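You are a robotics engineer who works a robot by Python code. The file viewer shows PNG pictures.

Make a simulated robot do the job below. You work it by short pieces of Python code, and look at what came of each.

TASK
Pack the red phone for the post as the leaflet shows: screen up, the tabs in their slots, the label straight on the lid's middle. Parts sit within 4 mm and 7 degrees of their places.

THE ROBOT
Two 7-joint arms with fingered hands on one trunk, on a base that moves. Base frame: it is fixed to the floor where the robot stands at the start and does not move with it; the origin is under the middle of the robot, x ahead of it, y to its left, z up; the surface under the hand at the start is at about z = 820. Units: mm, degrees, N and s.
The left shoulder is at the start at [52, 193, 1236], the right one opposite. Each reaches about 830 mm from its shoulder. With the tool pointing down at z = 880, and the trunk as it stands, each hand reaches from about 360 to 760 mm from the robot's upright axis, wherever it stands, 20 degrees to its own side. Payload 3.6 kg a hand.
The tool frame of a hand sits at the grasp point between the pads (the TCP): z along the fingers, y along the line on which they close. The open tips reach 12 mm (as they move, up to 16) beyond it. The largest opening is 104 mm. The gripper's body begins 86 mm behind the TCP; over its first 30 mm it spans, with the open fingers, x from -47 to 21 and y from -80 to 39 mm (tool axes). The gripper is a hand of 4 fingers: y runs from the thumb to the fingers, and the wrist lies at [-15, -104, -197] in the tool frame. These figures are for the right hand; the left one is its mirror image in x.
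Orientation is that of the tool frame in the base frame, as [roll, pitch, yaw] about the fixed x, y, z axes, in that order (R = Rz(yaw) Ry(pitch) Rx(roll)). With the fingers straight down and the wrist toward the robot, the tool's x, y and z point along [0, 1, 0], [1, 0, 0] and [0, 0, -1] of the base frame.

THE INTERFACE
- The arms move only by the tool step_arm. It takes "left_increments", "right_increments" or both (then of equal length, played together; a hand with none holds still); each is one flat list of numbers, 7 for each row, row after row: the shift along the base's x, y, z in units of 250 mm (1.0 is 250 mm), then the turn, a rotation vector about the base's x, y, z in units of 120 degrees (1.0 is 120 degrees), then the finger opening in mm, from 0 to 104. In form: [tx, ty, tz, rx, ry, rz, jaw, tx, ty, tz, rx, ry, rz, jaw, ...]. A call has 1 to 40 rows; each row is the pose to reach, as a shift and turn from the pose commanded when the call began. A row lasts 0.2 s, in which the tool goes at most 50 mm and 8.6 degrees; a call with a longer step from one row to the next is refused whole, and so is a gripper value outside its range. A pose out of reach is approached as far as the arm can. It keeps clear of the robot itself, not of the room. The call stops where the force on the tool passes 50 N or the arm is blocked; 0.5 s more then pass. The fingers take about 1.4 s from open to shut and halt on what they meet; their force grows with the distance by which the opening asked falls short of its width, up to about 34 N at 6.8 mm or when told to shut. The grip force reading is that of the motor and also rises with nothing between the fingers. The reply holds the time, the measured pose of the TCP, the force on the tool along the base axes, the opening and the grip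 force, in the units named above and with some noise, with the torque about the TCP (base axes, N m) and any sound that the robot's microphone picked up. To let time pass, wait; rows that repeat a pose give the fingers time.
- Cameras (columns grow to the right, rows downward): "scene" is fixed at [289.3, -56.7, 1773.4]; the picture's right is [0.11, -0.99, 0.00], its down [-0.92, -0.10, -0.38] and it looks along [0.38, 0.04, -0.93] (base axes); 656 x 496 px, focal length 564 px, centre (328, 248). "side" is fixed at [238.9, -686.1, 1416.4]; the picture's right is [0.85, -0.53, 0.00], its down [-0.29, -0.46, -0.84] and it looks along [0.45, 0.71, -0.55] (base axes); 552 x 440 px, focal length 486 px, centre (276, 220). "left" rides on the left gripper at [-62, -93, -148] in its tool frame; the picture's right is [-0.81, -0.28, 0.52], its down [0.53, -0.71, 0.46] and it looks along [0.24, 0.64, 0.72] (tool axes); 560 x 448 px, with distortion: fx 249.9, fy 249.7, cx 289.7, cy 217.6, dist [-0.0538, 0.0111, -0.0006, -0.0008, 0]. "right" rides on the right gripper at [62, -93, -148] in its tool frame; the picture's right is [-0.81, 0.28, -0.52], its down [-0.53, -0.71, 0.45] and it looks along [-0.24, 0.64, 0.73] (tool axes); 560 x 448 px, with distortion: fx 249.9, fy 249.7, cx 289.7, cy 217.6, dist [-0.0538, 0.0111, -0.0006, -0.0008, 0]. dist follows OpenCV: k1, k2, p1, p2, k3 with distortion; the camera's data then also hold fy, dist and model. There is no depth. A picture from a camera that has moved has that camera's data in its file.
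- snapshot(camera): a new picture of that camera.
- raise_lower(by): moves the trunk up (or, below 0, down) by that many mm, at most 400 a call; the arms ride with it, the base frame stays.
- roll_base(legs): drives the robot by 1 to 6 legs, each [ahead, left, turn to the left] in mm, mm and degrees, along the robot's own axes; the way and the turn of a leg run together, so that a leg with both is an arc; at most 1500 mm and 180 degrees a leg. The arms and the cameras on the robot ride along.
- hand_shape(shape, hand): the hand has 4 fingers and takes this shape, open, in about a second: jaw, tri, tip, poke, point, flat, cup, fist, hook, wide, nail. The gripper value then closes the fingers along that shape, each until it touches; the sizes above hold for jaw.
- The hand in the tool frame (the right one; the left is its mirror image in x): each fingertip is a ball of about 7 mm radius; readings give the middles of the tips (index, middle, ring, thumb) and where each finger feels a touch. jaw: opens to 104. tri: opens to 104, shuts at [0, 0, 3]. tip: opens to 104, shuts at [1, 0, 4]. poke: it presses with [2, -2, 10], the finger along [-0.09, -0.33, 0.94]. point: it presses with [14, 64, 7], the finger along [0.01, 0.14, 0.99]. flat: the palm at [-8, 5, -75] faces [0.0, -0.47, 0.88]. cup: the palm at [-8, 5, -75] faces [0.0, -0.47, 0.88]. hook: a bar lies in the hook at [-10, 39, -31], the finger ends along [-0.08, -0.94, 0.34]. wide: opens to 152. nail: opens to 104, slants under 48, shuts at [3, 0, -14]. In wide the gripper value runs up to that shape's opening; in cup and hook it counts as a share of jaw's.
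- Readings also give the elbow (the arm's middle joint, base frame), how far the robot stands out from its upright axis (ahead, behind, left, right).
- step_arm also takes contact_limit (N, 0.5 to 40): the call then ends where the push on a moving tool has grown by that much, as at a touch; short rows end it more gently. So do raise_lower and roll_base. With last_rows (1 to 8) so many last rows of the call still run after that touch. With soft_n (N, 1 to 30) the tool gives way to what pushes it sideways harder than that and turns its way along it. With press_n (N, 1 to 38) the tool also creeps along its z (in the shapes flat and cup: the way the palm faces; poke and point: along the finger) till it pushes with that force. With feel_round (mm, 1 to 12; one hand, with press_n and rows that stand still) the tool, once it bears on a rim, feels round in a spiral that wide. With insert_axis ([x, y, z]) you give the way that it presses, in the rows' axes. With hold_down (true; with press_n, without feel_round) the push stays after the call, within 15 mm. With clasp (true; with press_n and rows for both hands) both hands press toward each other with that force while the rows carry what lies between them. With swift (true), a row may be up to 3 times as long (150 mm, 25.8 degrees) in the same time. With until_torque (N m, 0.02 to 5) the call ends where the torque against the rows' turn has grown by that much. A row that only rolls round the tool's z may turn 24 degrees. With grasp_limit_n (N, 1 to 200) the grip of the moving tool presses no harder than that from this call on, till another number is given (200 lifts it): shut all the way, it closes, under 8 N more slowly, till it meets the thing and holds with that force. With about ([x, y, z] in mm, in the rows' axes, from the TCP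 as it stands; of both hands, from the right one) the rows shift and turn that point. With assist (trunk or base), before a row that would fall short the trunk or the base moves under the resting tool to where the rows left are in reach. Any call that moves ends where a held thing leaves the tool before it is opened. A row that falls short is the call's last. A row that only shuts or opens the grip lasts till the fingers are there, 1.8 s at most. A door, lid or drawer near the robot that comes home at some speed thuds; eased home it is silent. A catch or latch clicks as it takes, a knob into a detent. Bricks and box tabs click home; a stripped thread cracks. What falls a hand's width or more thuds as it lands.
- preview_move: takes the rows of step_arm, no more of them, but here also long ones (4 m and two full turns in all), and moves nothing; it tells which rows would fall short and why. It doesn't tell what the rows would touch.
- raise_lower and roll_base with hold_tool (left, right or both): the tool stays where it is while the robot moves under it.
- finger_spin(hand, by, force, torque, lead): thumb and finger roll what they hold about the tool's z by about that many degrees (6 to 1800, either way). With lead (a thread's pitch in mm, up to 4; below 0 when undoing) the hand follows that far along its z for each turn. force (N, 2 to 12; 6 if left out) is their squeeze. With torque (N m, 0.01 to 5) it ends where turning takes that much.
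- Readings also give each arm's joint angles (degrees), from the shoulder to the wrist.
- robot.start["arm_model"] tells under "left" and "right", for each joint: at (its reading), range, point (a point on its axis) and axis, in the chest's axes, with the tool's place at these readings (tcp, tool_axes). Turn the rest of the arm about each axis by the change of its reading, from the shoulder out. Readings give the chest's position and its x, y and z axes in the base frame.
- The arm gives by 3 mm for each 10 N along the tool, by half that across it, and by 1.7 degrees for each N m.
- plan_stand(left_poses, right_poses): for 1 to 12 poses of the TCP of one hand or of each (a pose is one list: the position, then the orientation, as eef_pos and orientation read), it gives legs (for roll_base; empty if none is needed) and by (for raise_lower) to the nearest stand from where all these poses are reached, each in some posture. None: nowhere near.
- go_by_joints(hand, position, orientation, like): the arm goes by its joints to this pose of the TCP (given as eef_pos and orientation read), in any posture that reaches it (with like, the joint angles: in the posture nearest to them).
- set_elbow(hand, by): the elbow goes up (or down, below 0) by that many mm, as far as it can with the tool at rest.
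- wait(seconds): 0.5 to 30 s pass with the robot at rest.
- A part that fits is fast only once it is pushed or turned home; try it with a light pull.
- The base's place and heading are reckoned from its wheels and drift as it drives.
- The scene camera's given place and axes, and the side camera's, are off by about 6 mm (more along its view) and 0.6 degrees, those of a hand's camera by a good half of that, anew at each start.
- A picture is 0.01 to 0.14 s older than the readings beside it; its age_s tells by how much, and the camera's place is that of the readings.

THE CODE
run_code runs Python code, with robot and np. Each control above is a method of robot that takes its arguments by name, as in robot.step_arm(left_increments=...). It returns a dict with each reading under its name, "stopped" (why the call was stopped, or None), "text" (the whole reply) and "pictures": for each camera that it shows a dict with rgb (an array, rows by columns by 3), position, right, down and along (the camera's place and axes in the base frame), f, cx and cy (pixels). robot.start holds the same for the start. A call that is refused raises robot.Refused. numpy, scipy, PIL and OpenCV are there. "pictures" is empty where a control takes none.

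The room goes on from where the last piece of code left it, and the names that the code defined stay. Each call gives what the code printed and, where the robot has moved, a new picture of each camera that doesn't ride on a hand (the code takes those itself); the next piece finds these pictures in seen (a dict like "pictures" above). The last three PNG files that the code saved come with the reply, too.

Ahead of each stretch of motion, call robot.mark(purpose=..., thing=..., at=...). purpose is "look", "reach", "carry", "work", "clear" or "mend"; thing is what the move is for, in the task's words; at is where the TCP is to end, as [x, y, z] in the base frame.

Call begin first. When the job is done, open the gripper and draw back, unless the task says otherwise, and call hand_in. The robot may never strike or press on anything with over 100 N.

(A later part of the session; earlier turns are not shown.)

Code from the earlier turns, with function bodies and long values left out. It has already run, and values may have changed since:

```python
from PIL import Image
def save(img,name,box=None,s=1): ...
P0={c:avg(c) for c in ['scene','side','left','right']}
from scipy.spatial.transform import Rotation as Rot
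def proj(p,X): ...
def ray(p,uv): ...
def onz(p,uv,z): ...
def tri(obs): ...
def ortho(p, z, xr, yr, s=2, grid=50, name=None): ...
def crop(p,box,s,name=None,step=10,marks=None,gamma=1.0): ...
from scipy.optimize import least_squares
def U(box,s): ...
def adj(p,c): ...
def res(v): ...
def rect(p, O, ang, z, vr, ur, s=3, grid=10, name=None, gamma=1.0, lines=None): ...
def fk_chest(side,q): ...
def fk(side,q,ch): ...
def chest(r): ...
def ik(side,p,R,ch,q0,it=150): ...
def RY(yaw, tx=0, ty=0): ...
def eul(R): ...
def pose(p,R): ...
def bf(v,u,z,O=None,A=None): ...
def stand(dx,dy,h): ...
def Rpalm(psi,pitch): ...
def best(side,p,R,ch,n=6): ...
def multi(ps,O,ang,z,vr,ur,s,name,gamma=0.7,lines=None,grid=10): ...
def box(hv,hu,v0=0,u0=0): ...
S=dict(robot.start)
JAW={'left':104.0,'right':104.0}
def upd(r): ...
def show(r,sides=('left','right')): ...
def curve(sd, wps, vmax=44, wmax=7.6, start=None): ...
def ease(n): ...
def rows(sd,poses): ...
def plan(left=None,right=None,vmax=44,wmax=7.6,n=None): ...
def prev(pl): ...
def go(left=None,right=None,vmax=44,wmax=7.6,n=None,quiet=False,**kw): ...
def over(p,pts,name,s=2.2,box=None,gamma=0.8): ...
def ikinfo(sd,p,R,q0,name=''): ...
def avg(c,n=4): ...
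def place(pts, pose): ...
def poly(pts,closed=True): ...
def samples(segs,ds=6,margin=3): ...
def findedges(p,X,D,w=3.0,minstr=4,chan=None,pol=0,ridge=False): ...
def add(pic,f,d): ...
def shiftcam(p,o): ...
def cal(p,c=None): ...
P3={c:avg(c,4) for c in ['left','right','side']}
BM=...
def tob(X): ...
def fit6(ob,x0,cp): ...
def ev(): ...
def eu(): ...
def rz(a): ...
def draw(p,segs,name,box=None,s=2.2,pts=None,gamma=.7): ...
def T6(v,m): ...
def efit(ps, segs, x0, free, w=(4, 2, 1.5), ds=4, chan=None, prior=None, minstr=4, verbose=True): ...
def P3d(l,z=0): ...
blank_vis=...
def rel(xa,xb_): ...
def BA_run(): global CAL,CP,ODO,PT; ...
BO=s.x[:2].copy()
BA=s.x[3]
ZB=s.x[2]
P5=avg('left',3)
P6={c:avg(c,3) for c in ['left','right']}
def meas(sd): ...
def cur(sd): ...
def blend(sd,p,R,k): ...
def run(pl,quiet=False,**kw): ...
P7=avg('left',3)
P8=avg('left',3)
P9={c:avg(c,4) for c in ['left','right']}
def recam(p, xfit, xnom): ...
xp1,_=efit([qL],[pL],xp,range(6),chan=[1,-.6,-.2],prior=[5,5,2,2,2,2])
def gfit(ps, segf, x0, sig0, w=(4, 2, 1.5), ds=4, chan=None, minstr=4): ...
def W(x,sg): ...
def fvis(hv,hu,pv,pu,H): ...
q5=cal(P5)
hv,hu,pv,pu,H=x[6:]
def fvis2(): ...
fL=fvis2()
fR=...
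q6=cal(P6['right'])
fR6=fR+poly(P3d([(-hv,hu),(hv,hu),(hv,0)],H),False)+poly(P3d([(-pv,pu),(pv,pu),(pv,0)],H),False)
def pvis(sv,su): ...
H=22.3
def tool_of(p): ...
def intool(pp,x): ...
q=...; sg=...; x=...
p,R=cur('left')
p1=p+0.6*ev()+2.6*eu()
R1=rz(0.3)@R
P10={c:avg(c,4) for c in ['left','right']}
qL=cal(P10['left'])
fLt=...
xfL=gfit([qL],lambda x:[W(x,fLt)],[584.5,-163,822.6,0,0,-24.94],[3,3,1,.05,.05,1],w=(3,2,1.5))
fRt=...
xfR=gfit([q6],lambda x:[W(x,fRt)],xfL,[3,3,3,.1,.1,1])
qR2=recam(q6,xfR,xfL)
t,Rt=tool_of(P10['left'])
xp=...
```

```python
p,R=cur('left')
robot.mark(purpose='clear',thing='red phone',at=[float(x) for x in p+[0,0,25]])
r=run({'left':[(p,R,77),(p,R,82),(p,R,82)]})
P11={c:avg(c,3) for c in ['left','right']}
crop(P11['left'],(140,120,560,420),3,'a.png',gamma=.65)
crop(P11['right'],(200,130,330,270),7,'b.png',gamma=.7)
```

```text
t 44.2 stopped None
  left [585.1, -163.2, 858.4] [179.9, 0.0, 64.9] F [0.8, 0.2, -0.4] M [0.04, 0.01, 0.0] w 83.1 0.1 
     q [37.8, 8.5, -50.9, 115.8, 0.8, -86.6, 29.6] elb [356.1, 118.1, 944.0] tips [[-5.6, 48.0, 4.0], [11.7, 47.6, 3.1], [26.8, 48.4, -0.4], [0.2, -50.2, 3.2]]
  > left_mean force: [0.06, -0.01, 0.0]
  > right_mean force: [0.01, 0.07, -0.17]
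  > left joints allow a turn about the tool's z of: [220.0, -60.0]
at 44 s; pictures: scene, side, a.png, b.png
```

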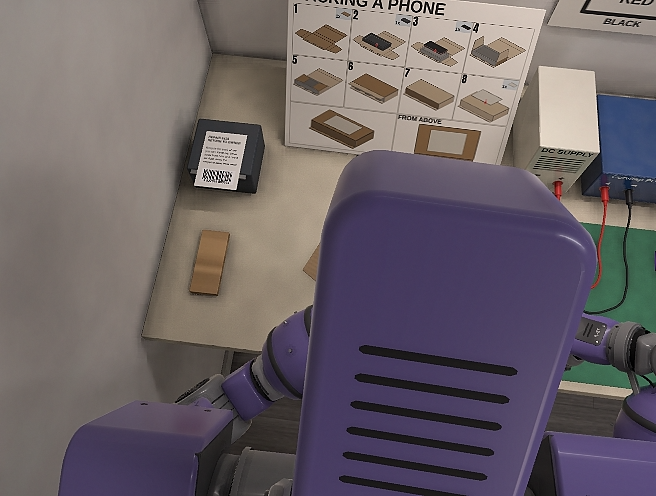

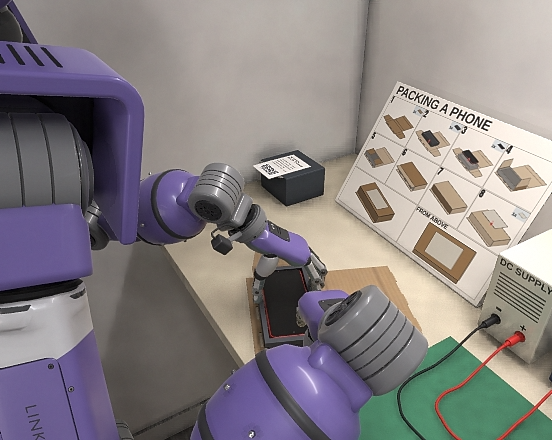

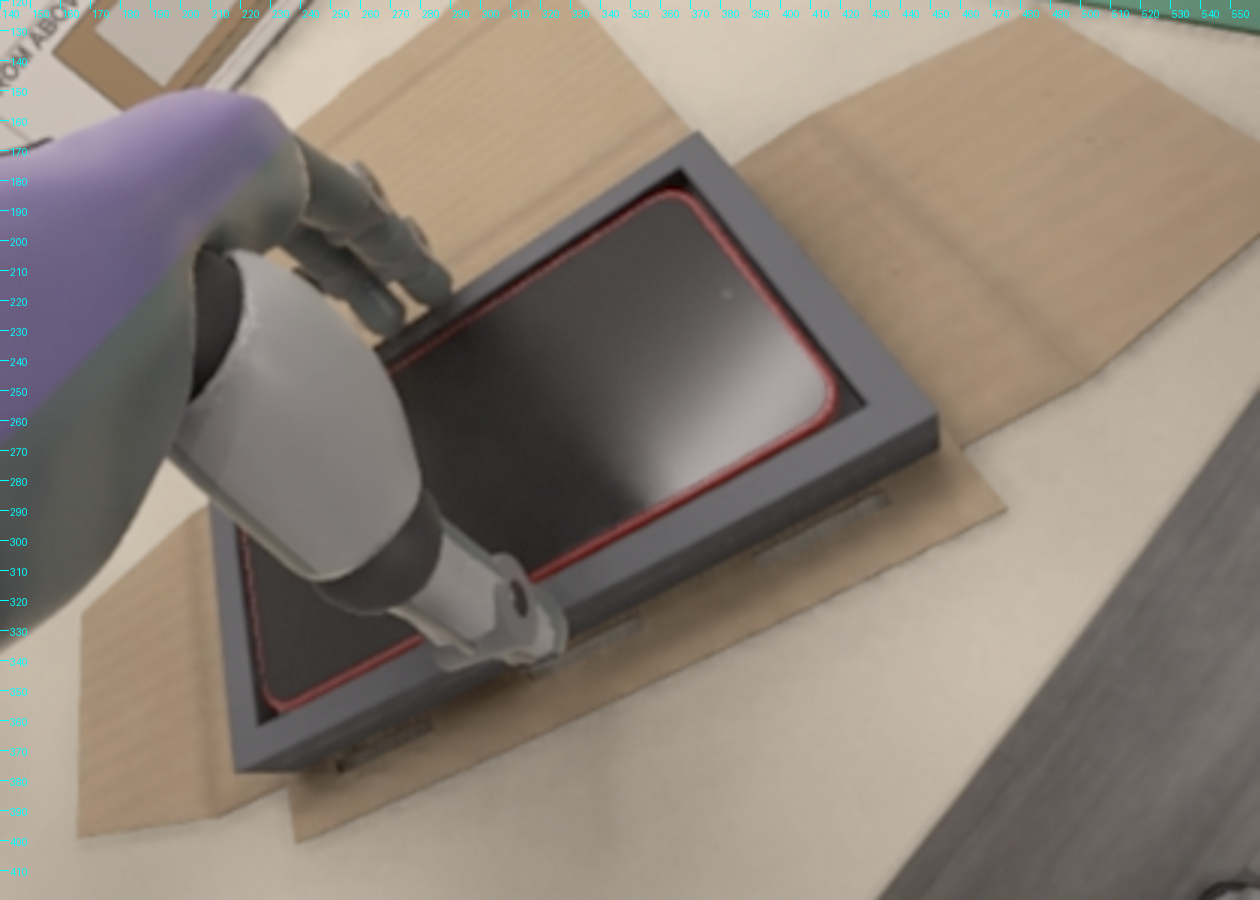

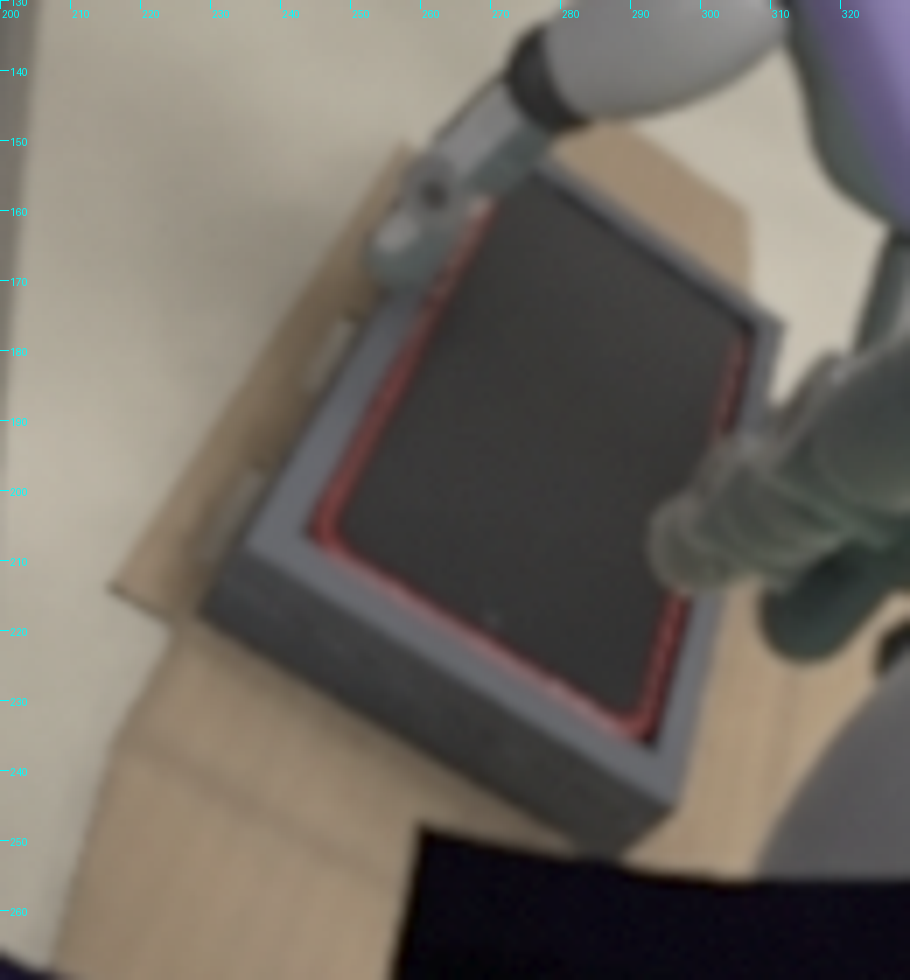

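```python
robot.mark(purpose='reach',thing='right side flap of the box',at=[float(x) for x in bf(0,-170,835)])
r=upd(robot.hand_shape(shape='nail',hand='right')); show(r,['right'])
JAW['right']=104
p,R=cur('left'); pr,Rr=cur('right')
r=go(left=[(p+[0,0,7]+10*eu(),R,78),(p+[0,0,7]+45*eu(),R,73),(p+[0,0,2]+52*eu(),R,73)],right=[(bf(0,-178,870),RY(180+BA,-10),40)],vmax=20)
P12={c:avg(c,3) for c in ['left','right','side']}
crop(P12['left'],(0,0,560,448),2.2,'a.png',step=20,gamma=.65)
crop(P12['right'],(0,0,560,448),2.2,'b.png',step=20,gamma=.7)
```

```text
t 45.1 stopped None
  right [504.1, -348.0, 930.6] [170.0, -0.1, 155.2] F [0.5, 0.0, 1.0] M [0.0, 0.0, -0.01] w 103.2 0.0 
     q [8.6, 26.9, 28.8, 128.4, 80.2, -99.5, -51.8] elb [210.4, -446.3, 965.2] tips [[1.6, 58.3, 2.9], [-9.0, -2.6, -46.2], [-24.3, -8.2, -50.7], [0.1, -58.3, 2.1]]
t 46.8 stopped None
  left [607.7, -116.0, 861.4] [179.9, 0.0, 64.9] F [0.4, 0.5, 0.6] M [0.0, 0.01, 0.02] w 71.4 0.1 
     q [39.0, 15.5, -46.1, 117.8, 8.2, -84.3, 27.4] elb [358.0, 158.4, 949.3] tips [[-6.1, 45.0, 4.1], [11.3, 42.7, 4.8], [27.1, 44.0, 0.7], [0.3, -43.9, 3.3]]
  right [511.9, -323.6, 869.1] [170.0, -0.1, 155.2] F [0.9, 0.5, -0.2] M [0.01, 0.0, -0.02] w 41.0 9.9 
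     q [5.4, 23.3, 20.8, 123.5, 72.3, -91.1, -59.1] elb [193.4, -423.3, 956.9] tips [[2.2, 27.3, -13.7], [-9.3, -3.4, -46.8], [-24.7, -6.6, -55.8], [1.0, -27.5, -14.8]]
  > left joints allow a turn about the tool's z of: [220.0, -80.0]
  > right joints allow a turn about the tool's z of: [60.0, -180.0]
at 47 s; pictures: scene, side, a.png, b.png
```

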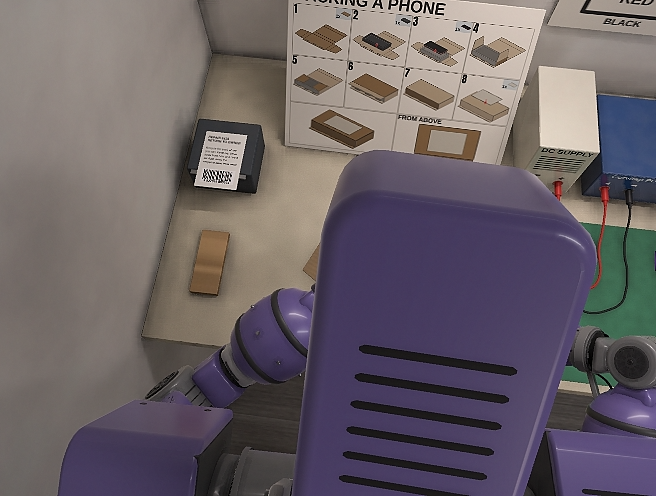

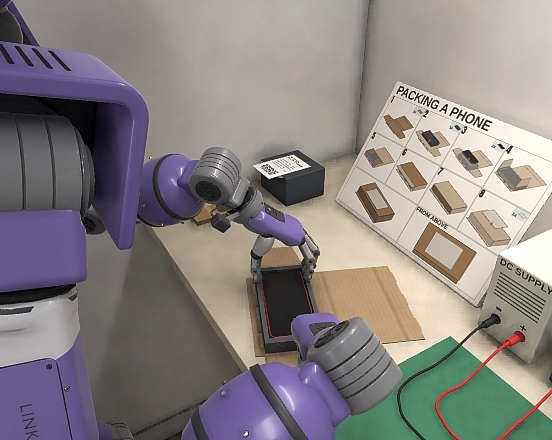

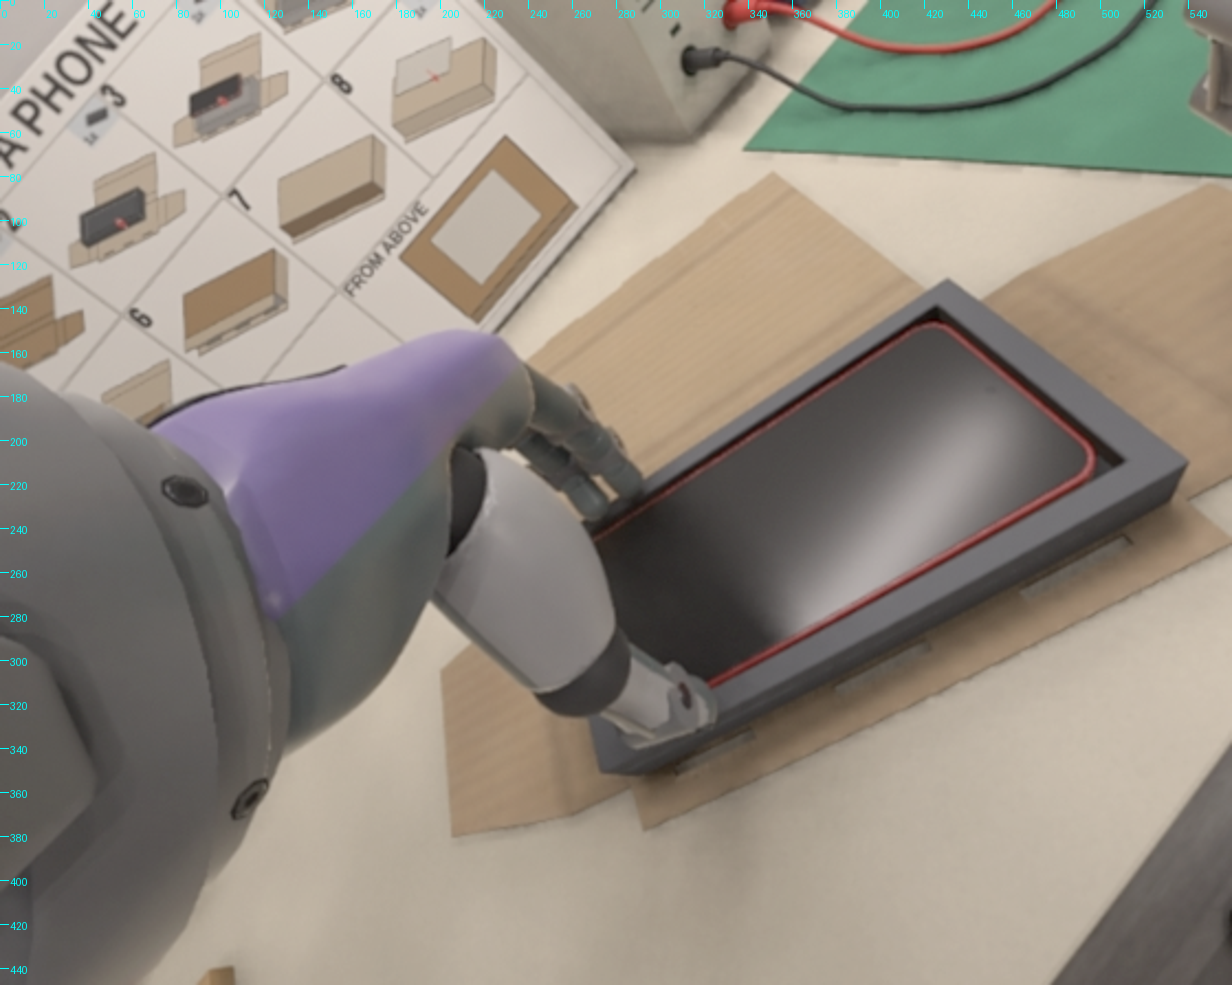

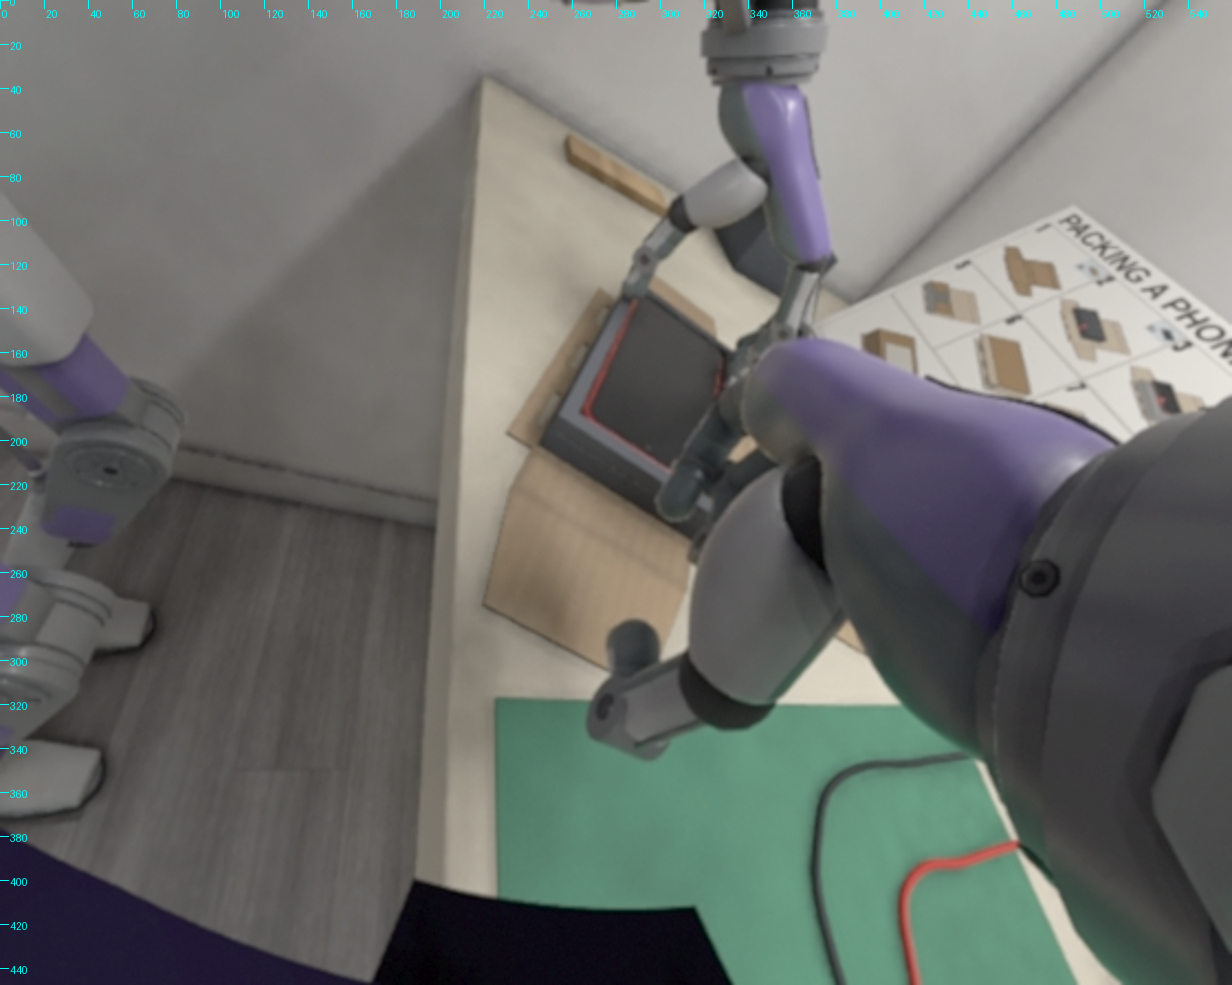

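```python
q=cal(P12['right']); p,R=meas('right')
tips=np.array(S['right_fingertips']); Wt=p+tips@R.T
mk=list(Wt)+[p+R@np.array([1,y,z]) for y,z in((-27.5,-7.8),(-20.5,-14.8),(-45,-25),(-50,-32))]
crop(q,(250,195,350,355),7.5,'a.png',marks=proj(q,np.array(mk)),gamma=.55)
print(proj(q,np.array(mk)).round(1))
q=cal(P12['left']); crop(q,(470,0,560,110),8,'b.png',marks=proj(q,Wt),gamma=.6)
crop(P3['left'],(350,0,490,70),8,'c.png',gamma=.6)
```

```text
[[307.2 228. ]
 [340.7 251.6]
 [369.2 263.1]
 [289.9 291.7]
 [284.5 294.2]
 [292.8 282.2]
 [290.6 315.1]
 [294.8 321.8]]
at 47 s; pictures: a.png, b.png, c.png
```

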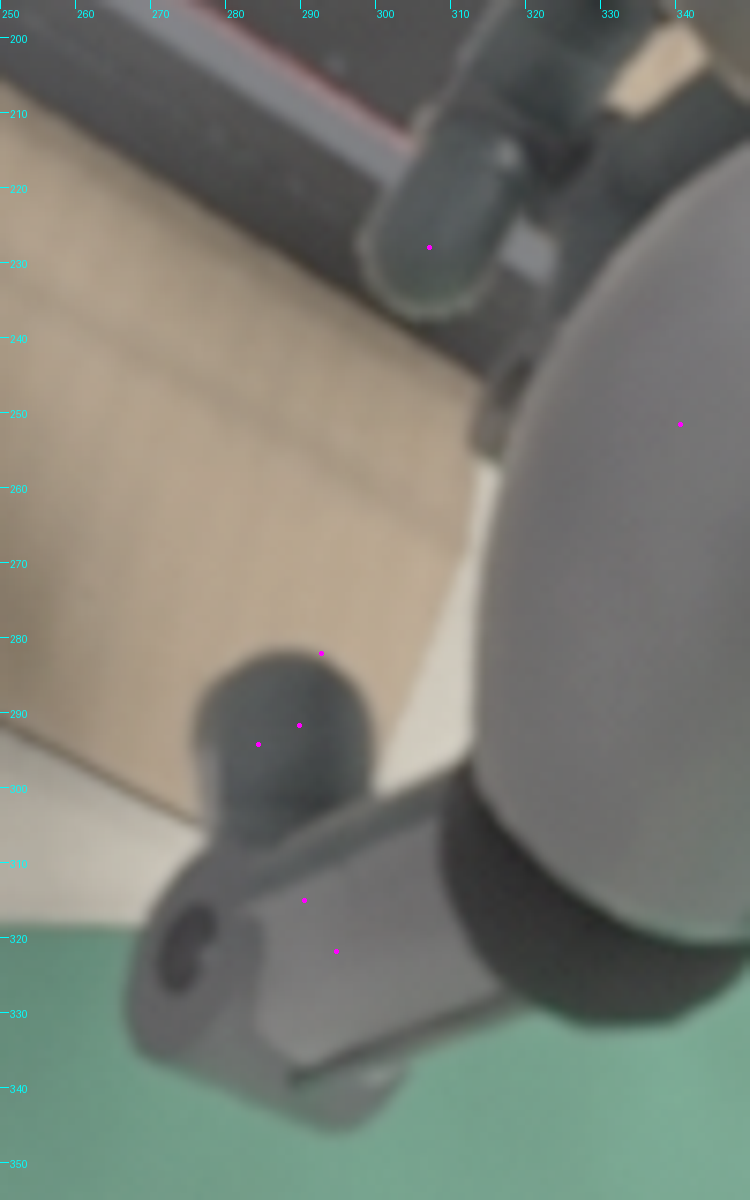

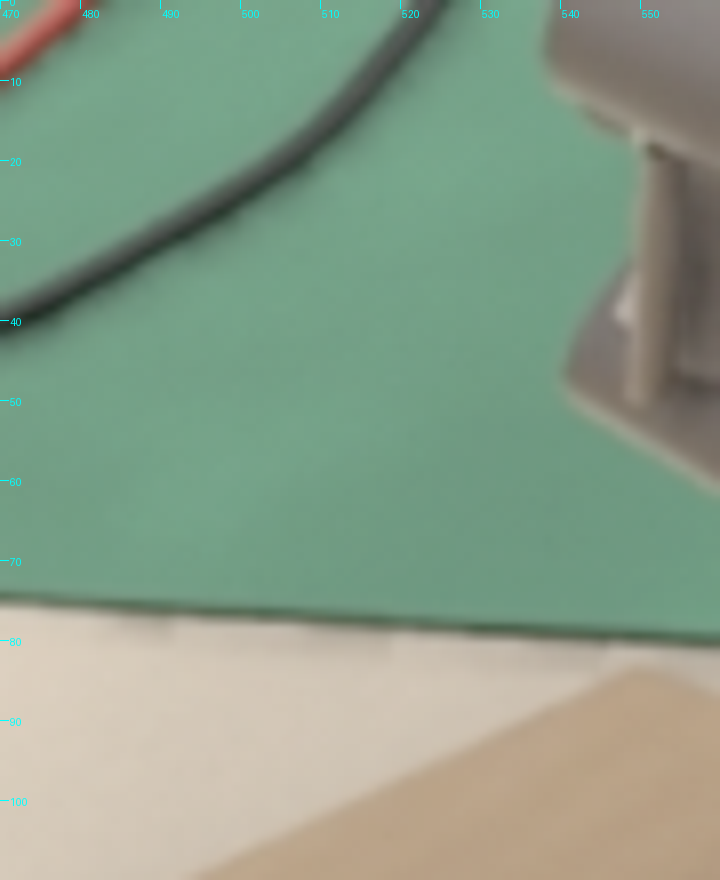

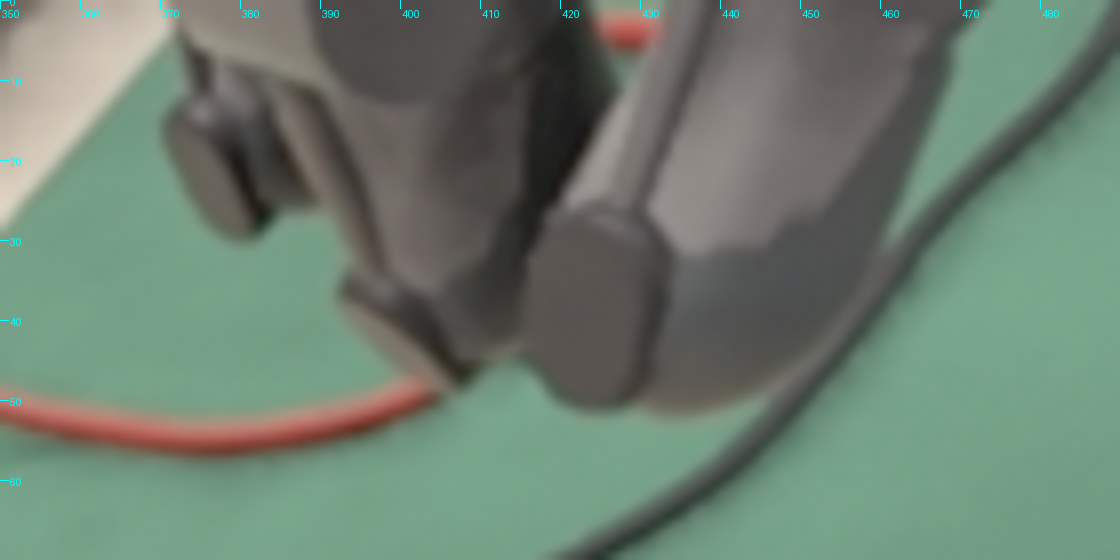

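```python
def ontoolx(q,p,R,uv,x):
    d=R.T@ray(q,uv); c=R.T@(q['position']-p); return (c+d*(x-c[0])/d[0]).round(1)
q=cal(P12['right']); p,R=meas('right')
for x in (8,10,12): print('joint',ontoolx(q,p,R,(273.5,321.5),x),'knuckle edge',ontoolx(q,p,R,(267,332),x),ontoolx(q,p,R,(270,337),x))
q=cal(P0['right'],'right'); p=np.array(robot.start['right_eef_pos']); R=Rot.from_euler('xyz',robot.start['right_orientation'],degrees=True).as_matrix()
for x in (8,10,12): print('open joint',ontoolx(q,p,R,(235+175/5.5,160+905/5.5),x))
for x in (3,5): print('open nail',ontoolx(q,p,R,(235+95/5.5,160+1085/5.5),x),ontoolx(q,p,R,(235+178/5.5,160+1100/5.5),-x))
q=cal(P11['left']); xb=gfit([q],lambda x:[W(x,blank_vis[:1]+blank_vis[3:])],[*BO,ZB-.7,0,0,BA],[3,3,2,.05,.05,1]); print(xb.round(2))
q=cal(P12['right']); draw(q,W([*BO,ZB,0,0,BA],poly(P3d([BM[n] for n in('b_lipL','b_lipR','b_inRf','b_flapR_f','b_flapR_b','b_inRb')]),False)),'a.png',(200,110,340,340),5)
```

```text
joint [  8.  -51.1 -20.7] knuckle edge [  8.  -56.6 -16.6] [  8.  -60.  -22.7]
joint [ 10.  -52.7 -25.4] knuckle edge [ 10.  -58.  -21.4] [ 10.  -61.2 -27.3]
joint [ 12.  -54.3 -30.1] knuckle edge [ 12.  -59.4 -26.2] [ 12.  -62.5 -31.9]
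open joint [  8.  -51.7  -9.8]
open joint [ 10.  -53.2 -14.7]
open joint [ 12.  -54.8 -19.6]
open nail [  3.  -67.6   7.7] [ -3.  -67.3  -1.4]
open nail [  5.  -68.5   2.6] [ -5.  -66.4   3. ]
   seg res [(0, 15, 0.2), (1, 6, -0.2), (2, 3, 0.0), (3, 13, 0.2), (4, 23, 0.2), (5, 3, -0.2), (6, 15, -0.3), (7, 11, 0.0), (8, 28, 0.1)]
[ 5.8529e+02 -1.6221e+02  8.2034e+02 -1.5000e-01 -2.0000e-02 -2.4780e+01]
at 47 s; pictures: a.png
```

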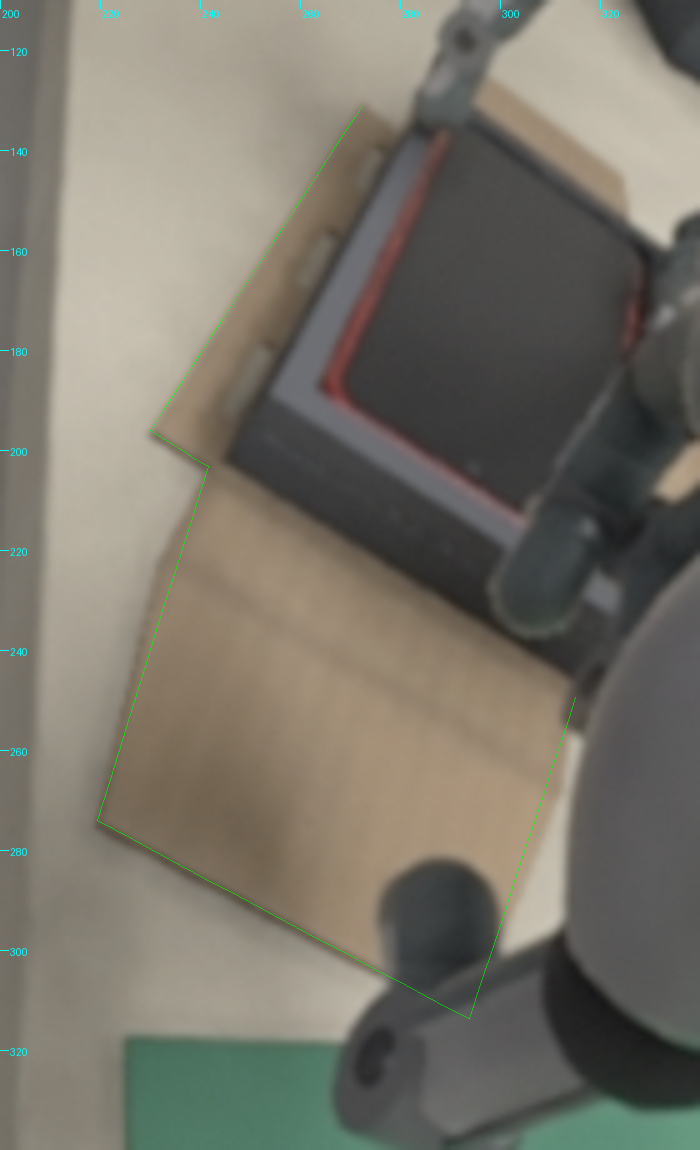

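```python
ZT=820.0
p,R=cur('left')
robot.mark(purpose='work',thing='foam cradle, held down on the box blank',at=[float(x) for x in p+[0,0,-5]])
r=run({'left':[(p,R,73)]*4},press_n=12,hold_down=True)
TH=np.array([0.7,-27.5,-14.5]); IX=np.array([2.2,27.3,-13.9])
def at(P,R,tip): return np.array(P,float)-R@tip
Rn=RY(180+BA,-5)
robot.mark(purpose='reach',thing='right side flap of the box',at=[float(x) for x in at(bf(-8,-195,ZT+7),Rn,TH)])
r=go(right=[(at(bf(-8,-197,ZT+30),Rn,TH),Rn,40),(at(bf(-8,-195,ZT+12),Rn,TH),Rn,40)],vmax=20)
p,R=cur('right')
r=run({'right':[(p,R,40)]*4},press_n=3); show(r,['left'])
p,R=meas('right'); print('thumb',tob(p+R@np.array(S['right_fingertips'][3])),'index',tob(p+R@np.array(S['right_fingertips'][0])))
P13=avg('right',3); crop(P13,(200,150,360,360),5,'a.png',gamma=.65)
```

```text
t 48.1 stopped None
  left [609.0, -117.2, 857.4] [179.8, -0.1, 65.0] F [-0.2, -0.4, 12.7] M [0.11, 0.1, -0.01] w 74.7 0.1 
     q [38.7, 15.5, -46.2, 117.2, 7.7, -83.3, 27.4] elb [357.6, 158.1, 947.8] tips [[-6.1, 45.0, 4.1], [11.3, 42.7, 4.8], [27.1, 44.0, 0.7], [0.3, -43.9, 3.3]]
  > left_mean force: [-0.07, -0.19, 9.99]
  > left_still pressing with: 12
  > left_touch: [-, [9.0, 43.6, 12.2], -, [0.7, -49.4, 11.8]]
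  > right_mean force: [-0.08, -0.04, -0.02]
  > left joints allow a turn about the tool's z of: [220.0, -80.0]
t 49.4 stopped None
  right [508.9, -309.6, 820.1] [175.0, 0.3, 155.3] F [0.2, 0.0, -0.3] M [0.0, 0.02, 0.01] w 39.9 0.0 
     q [4.2, 21.7, 13.6, 120.4, 62.9, -86.1, -61.4] elb [187.3, -413.2, 955.6] tips [[2.2, 27.3, -13.7], [-8.7, -4.3, -47.0], [-25.3, -7.0, -55.6], [2.4, -27.6, -14.8]]
  > left_still pressing with: 12
  > left_touch: [-, [9.7, 43.3, 11.7], -, [1.0, -49.1, 9.5]]
  > right joints allow a turn about the tool's z of: [50.0, -220.0]
t 50.7 stopped None
  right [509.5, -309.7, 816.2] [175.0, 0.3, 155.3] F [0.3, 0.6, 0.5] M [0.0, -0.03, -0.01] w 39.9 0.1 
     q [4.0, 21.6, 13.4, 119.8, 62.7, -85.6, -62.0] elb [187.6, -412.2, 954.1] tips [[2.2, 27.3, -13.7], [-8.7, -4.3, -47.0], [-25.3, -7.0, -55.6], [2.4, -27.6, -14.8]]
  > left_mean force: [-1.3, -0.32, 12.86]
  > left_still pressing with: 12
  > left_touch: [[-10.3, 40.5, 12.0], [9.2, 40.8, 11.3], -, [-4.6, -45.3, 11.2]]
  > right_mean force: [-0.06, -0.32, 0.04]
  > right joints allow a turn about the tool's z of: [50.0, -220.0]
t 50.7 stopped None
  left [609.0, -117.3, 856.5] [179.8, 0.1, 64.9] F [-1.4, 0.8, 13.9] M [0.07, 0.26, -0.03] w 68.0 4.7 
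     q [38.8, 15.5, -46.1, 117.3, 8.0, -83.4, 27.4] elb [357.4, 157.2, 948.4] tips [[-5.8, 37.5, 3.5], [11.1, 41.2, 4.2], [27.1, 44.0, 0.7], [0.0, -40.7, 3.3]]
  > left_mean force: [-1.3, -0.32, 12.86]
  > left_still pressing with: 12
  > left_touch: [[-10.3, 40.5, 12.0], [9.2, 40.8, 11.3], -, [-4.6, -45.3, 11.2]]
  > right_mean force: [-0.06, -0.32, 0.04]
  > right joints allow a turn about the tool's z of: [50.0, -220.0]
thumb [  -9.85638685 -194.7027076   828.52544759] index [  -9.75048308 -139.91555178  832.21548032]
at 51 s; pictures: scene, side, a.png
```

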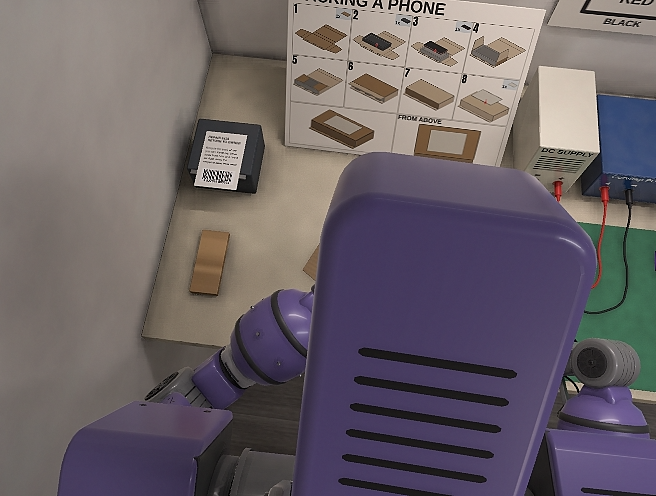

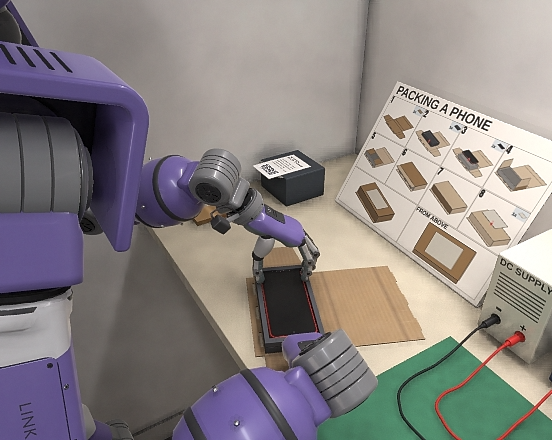

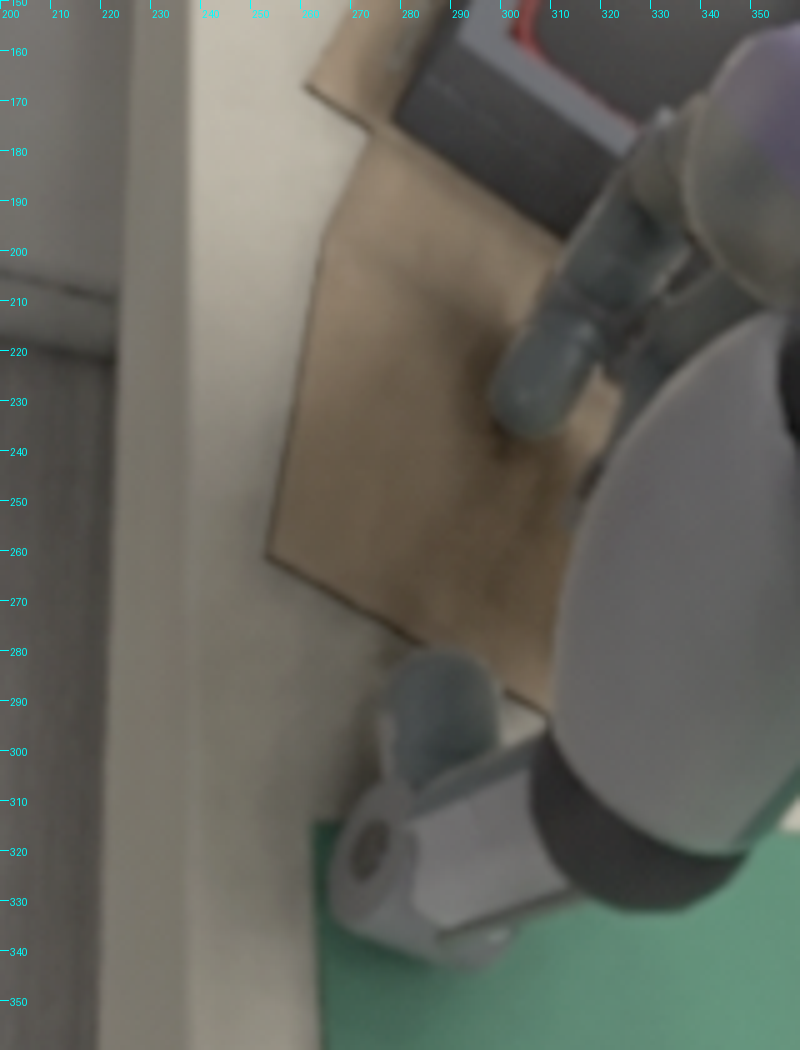

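```python
def tipsb(sd):
    p,R=meas(sd); T=np.array(S[sd+'_fingertips']); print(sd,'thumb',tob(p+R@T[3]).round(1),'index',tob(p+R@T[0]).round(1))
robot.mark(purpose='work',thing='right side flap of the box',at=[float(x) for x in at(bf(-8,-178,ZT+8),Rn,TH)])
p,R=cur('right')
r=run({'right':[(p,R,40)]*4},press_n=3); tipsb('right')
```

```text
t 51.6 stopped None
  right [508.0, -310.1, 815.3] [175.2, 0.5, 155.3] F [-0.1, -0.8, 3.7] M [-0.16, 0.05, -0.01] w 40.1 0.1 
     q [4.1, 21.6, 13.2, 119.8, 62.4, -85.5, -61.9] elb [188.5, -411.8, 952.9] tips [[2.2, 27.3, -13.7], [-8.7, -4.3, -47.0], [-25.3, -7.0, -55.6], [1.3, -28.0, -14.9]]
  > left_mean force: [-0.99, 1.22, 11.66]
  > left_still pressing with: 12
  > left_touch: [[-9.5, 42.1, 12.3], -, -, [-2.8, -46.2, 11.4]]
  > right_mean force: [-0.36, -0.29, 2.21]
  > right_touch: [-, -, -, [-1.1, -36.5, -9.3]]
  > right joints allow a turn about the tool's z of: [50.0, -220.0]
right thumb [ -10.  -196.1  827.8] index [ -11.  -140.9  831.2]
at 52 s; pictures: scene, side
```

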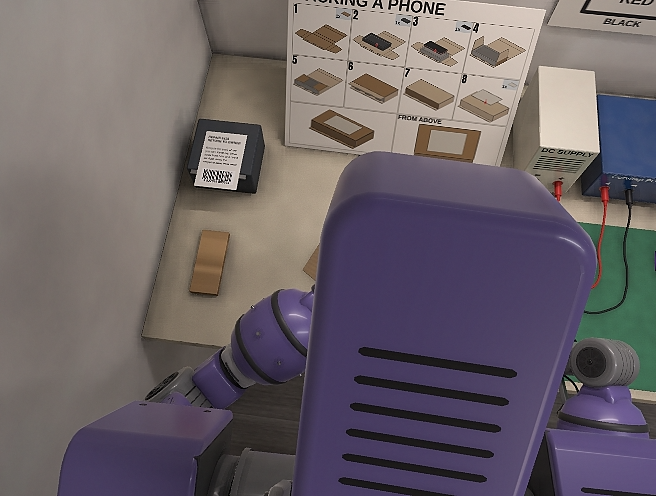

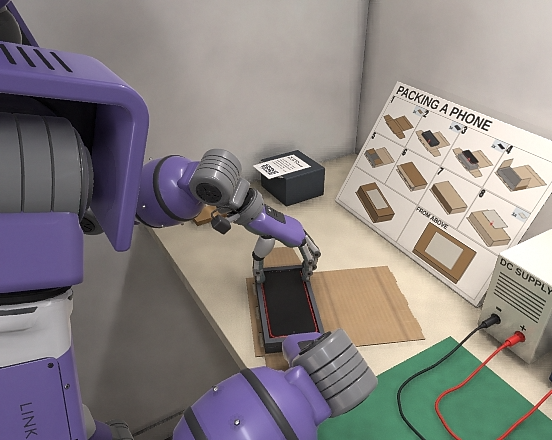

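```python
p,R=cur('right')
r=run({'right':[(p+d*eu(),R,40) for d in (2,4,5.5,5.5)]},press_n=3); tipsb('right')
```

```text
t 52.6 stopped None
  right [510.7, -305.6, 815.5] [175.2, 0.3, 155.2] F [0.0, -1.1, 2.8] M [-0.04, 0.01, 0.02] w 40.1 0.1 
     q [4.6, 21.4, 12.4, 119.8, 61.8, -85.4, -61.3] elb [186.8, -410.8, 953.6] tips [[2.2, 27.3, -13.7], [-8.7, -4.3, -47.0], [-25.3, -7.0, -55.6], [1.3, -28.0, -14.9]]
  > left_still pressing with: 12
  > left_touch: [[-8.9, 44.0, 12.1], -, -, [-3.2, -46.5, 11.7]]
  > right_touch: [-, -, -, [-2.4, -29.6, -7.0]]
  > right joints allow a turn about the tool's z of: [50.0, -220.0]
right thumb [  -9.4 -190.8  828. ] index [ -10.3 -135.6  831.4]
at 53 s; pictures: scene, side
```

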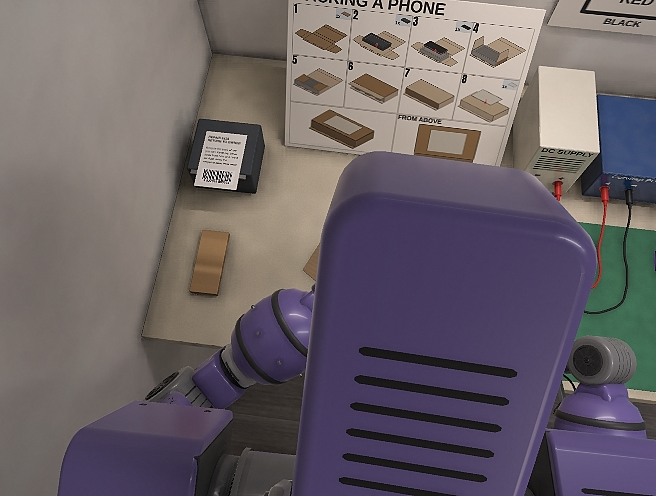

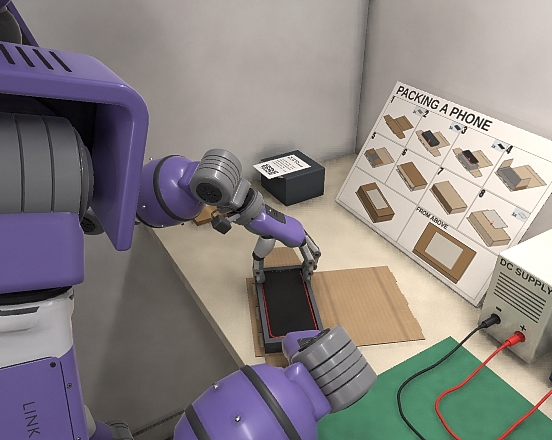

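```python
P14=avg('right',3)
p,R=cur('right')
r=run({'right':[(p+d*eu(),R,40) for d in (1.5,3,4.5,6,7,7)]},press_n=3,contact_limit=4); tipsb('right')
P15=avg('right',3)
def pair(a,b,box,s,name,gamma=.65):
    Image.fromarray(np.concatenate([np.array(crop(x,box,s,None,gamma=gamma)) for x in (a,b)],1)).save(name)
pair(P14,P15,(240,160,330,330),7,'a.png')
```

```text
t 53.7 stopped stopped in row 4 (right hand): the force on the tool changed by as much as was asked; the commanded pose now lies on the row's line, as far along as the tool got
  right [511.4, -304.4, 816.1] [175.4, 0.2, 155.2] F [-0.9, -2.0, -0.1] M [-0.03, 0.02, 0.0] w 40.1 0.0 
     q [4.6, 21.4, 12.2, 120.2, 61.4, -85.4, -60.8] elb [190.3, -410.6, 949.6] tips [[2.2, 27.3, -13.7], [-8.7, -4.3, -47.0], [-25.3, -7.0, -55.6], [1.1, -29.2, -14.7]]
  > left_still pressing with: 12
  > left_touch: [[-9.6, 43.1, 11.3], -, -, [-3.1, -45.7, 12.5]]
  > right_touch: [-, -, -, [-2.2, -23.7, -6.0]]
  > right joints allow a turn about the tool's z of: [50.0, -220.0]
  > stopped in row 4 (right hand): the force on the tool changed by as much as was asked; the commanded pose now lies on the row's line, as far along as the tool got
right thumb [  -9.1 -190.6  828.4] index [ -10.2 -134.2  831.9]
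at 54 s; pictures: scene, side, a.png
```

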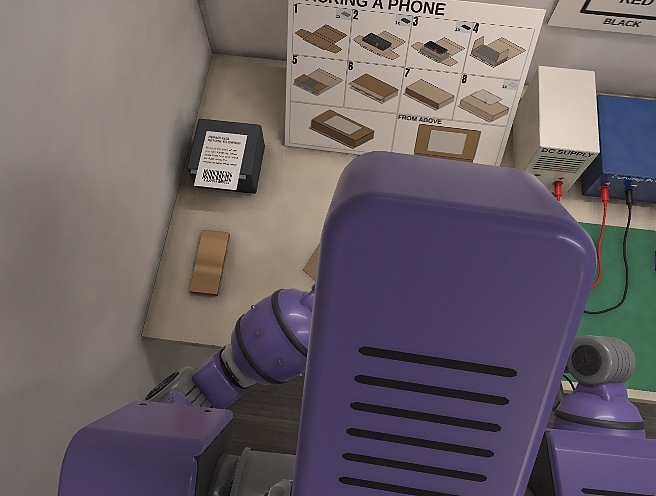

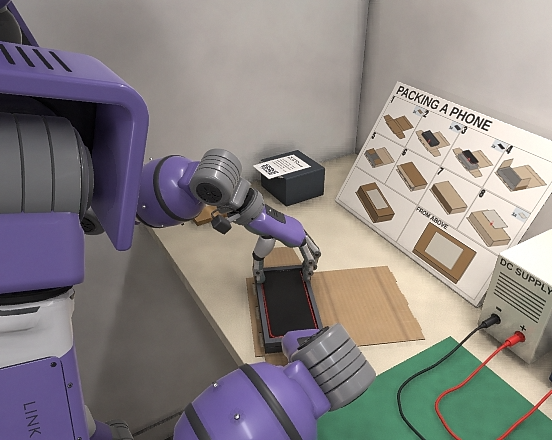

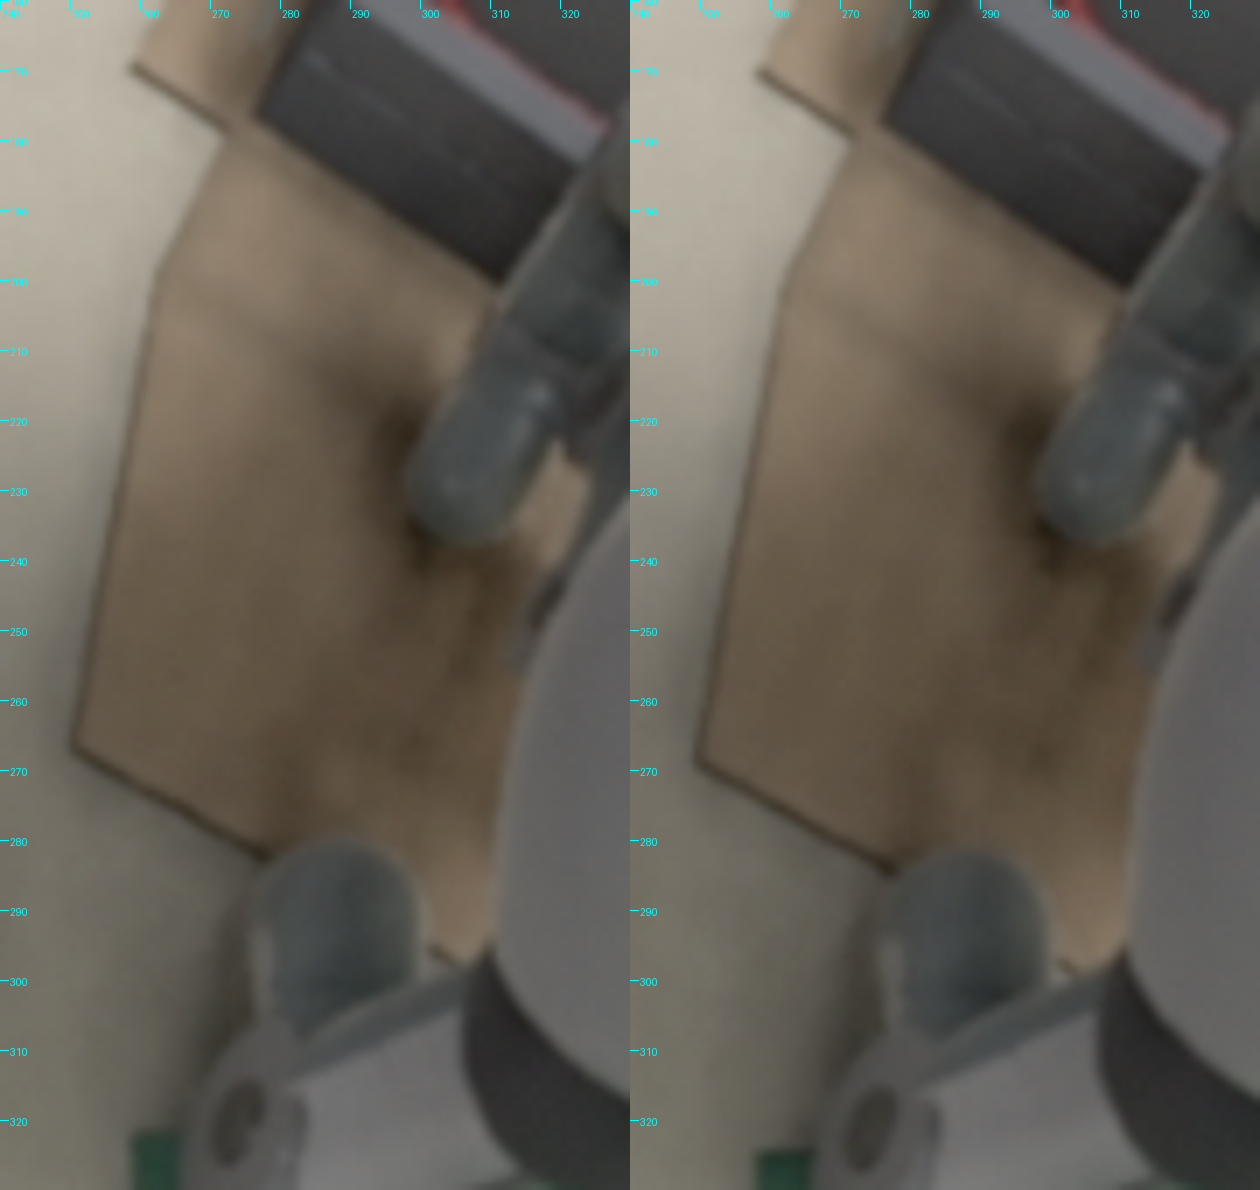

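```python
p,R=cur('right')
def arcin(h,L=88): return L-np.sqrt(L*L-h*h)
r=run({'right':[(p+2*eu(),R,40),(p+2.2*eu(),R,40)]+[(p+(2.2+arcin(h))*eu()+[0,0,h],R,40) for h in (1,2.5,4.5,7,9,9,9)]}); tipsb('right')
P16=avg('right',3); P16l=avg('left',3)
pair(P15,P16,(240,160,330,330),7,'a.png'); crop(P16l,(380,0,560,260),4,'b.png',gamma=.65)
```

```text
t 55.7 stopped None
  right [513.9, -303.6, 823.9] [175.4, 0.4, 155.2] F [-1.6, -5.8, 0.5] M [0.0, 0.01, 0.04] w 40.0 0.1 
     q [5.2, 21.8, 12.2, 121.1, 61.7, -86.3, -59.5] elb [195.0, -412.5, 951.3] tips [[2.2, 27.3, -13.7], [-8.7, -4.3, -47.0], [-25.3, -7.0, -55.6], [5.0, -28.2, -14.3]]
  > left_mean force: [0.98, 0.83, 10.94]
  > left_still pressing with: 12
  > left_touch: [[-8.6, 42.7, 12.1], [7.2, 43.5, 12.1], -, [-1.6, -45.9, 10.6]]
  > right_mean force: [-1.55, -5.38, 0.1]
  > right_touch: [-, -, -, [2.5, -21.4, -7.0]]
  > right joints allow a turn about the tool's z of: [50.0, -220.0]
right thumb [ -11.1 -187.8  835.9] index [  -8.3 -132.4  839.7]
at 56 s; pictures: scene, side, a.png, b.png
```

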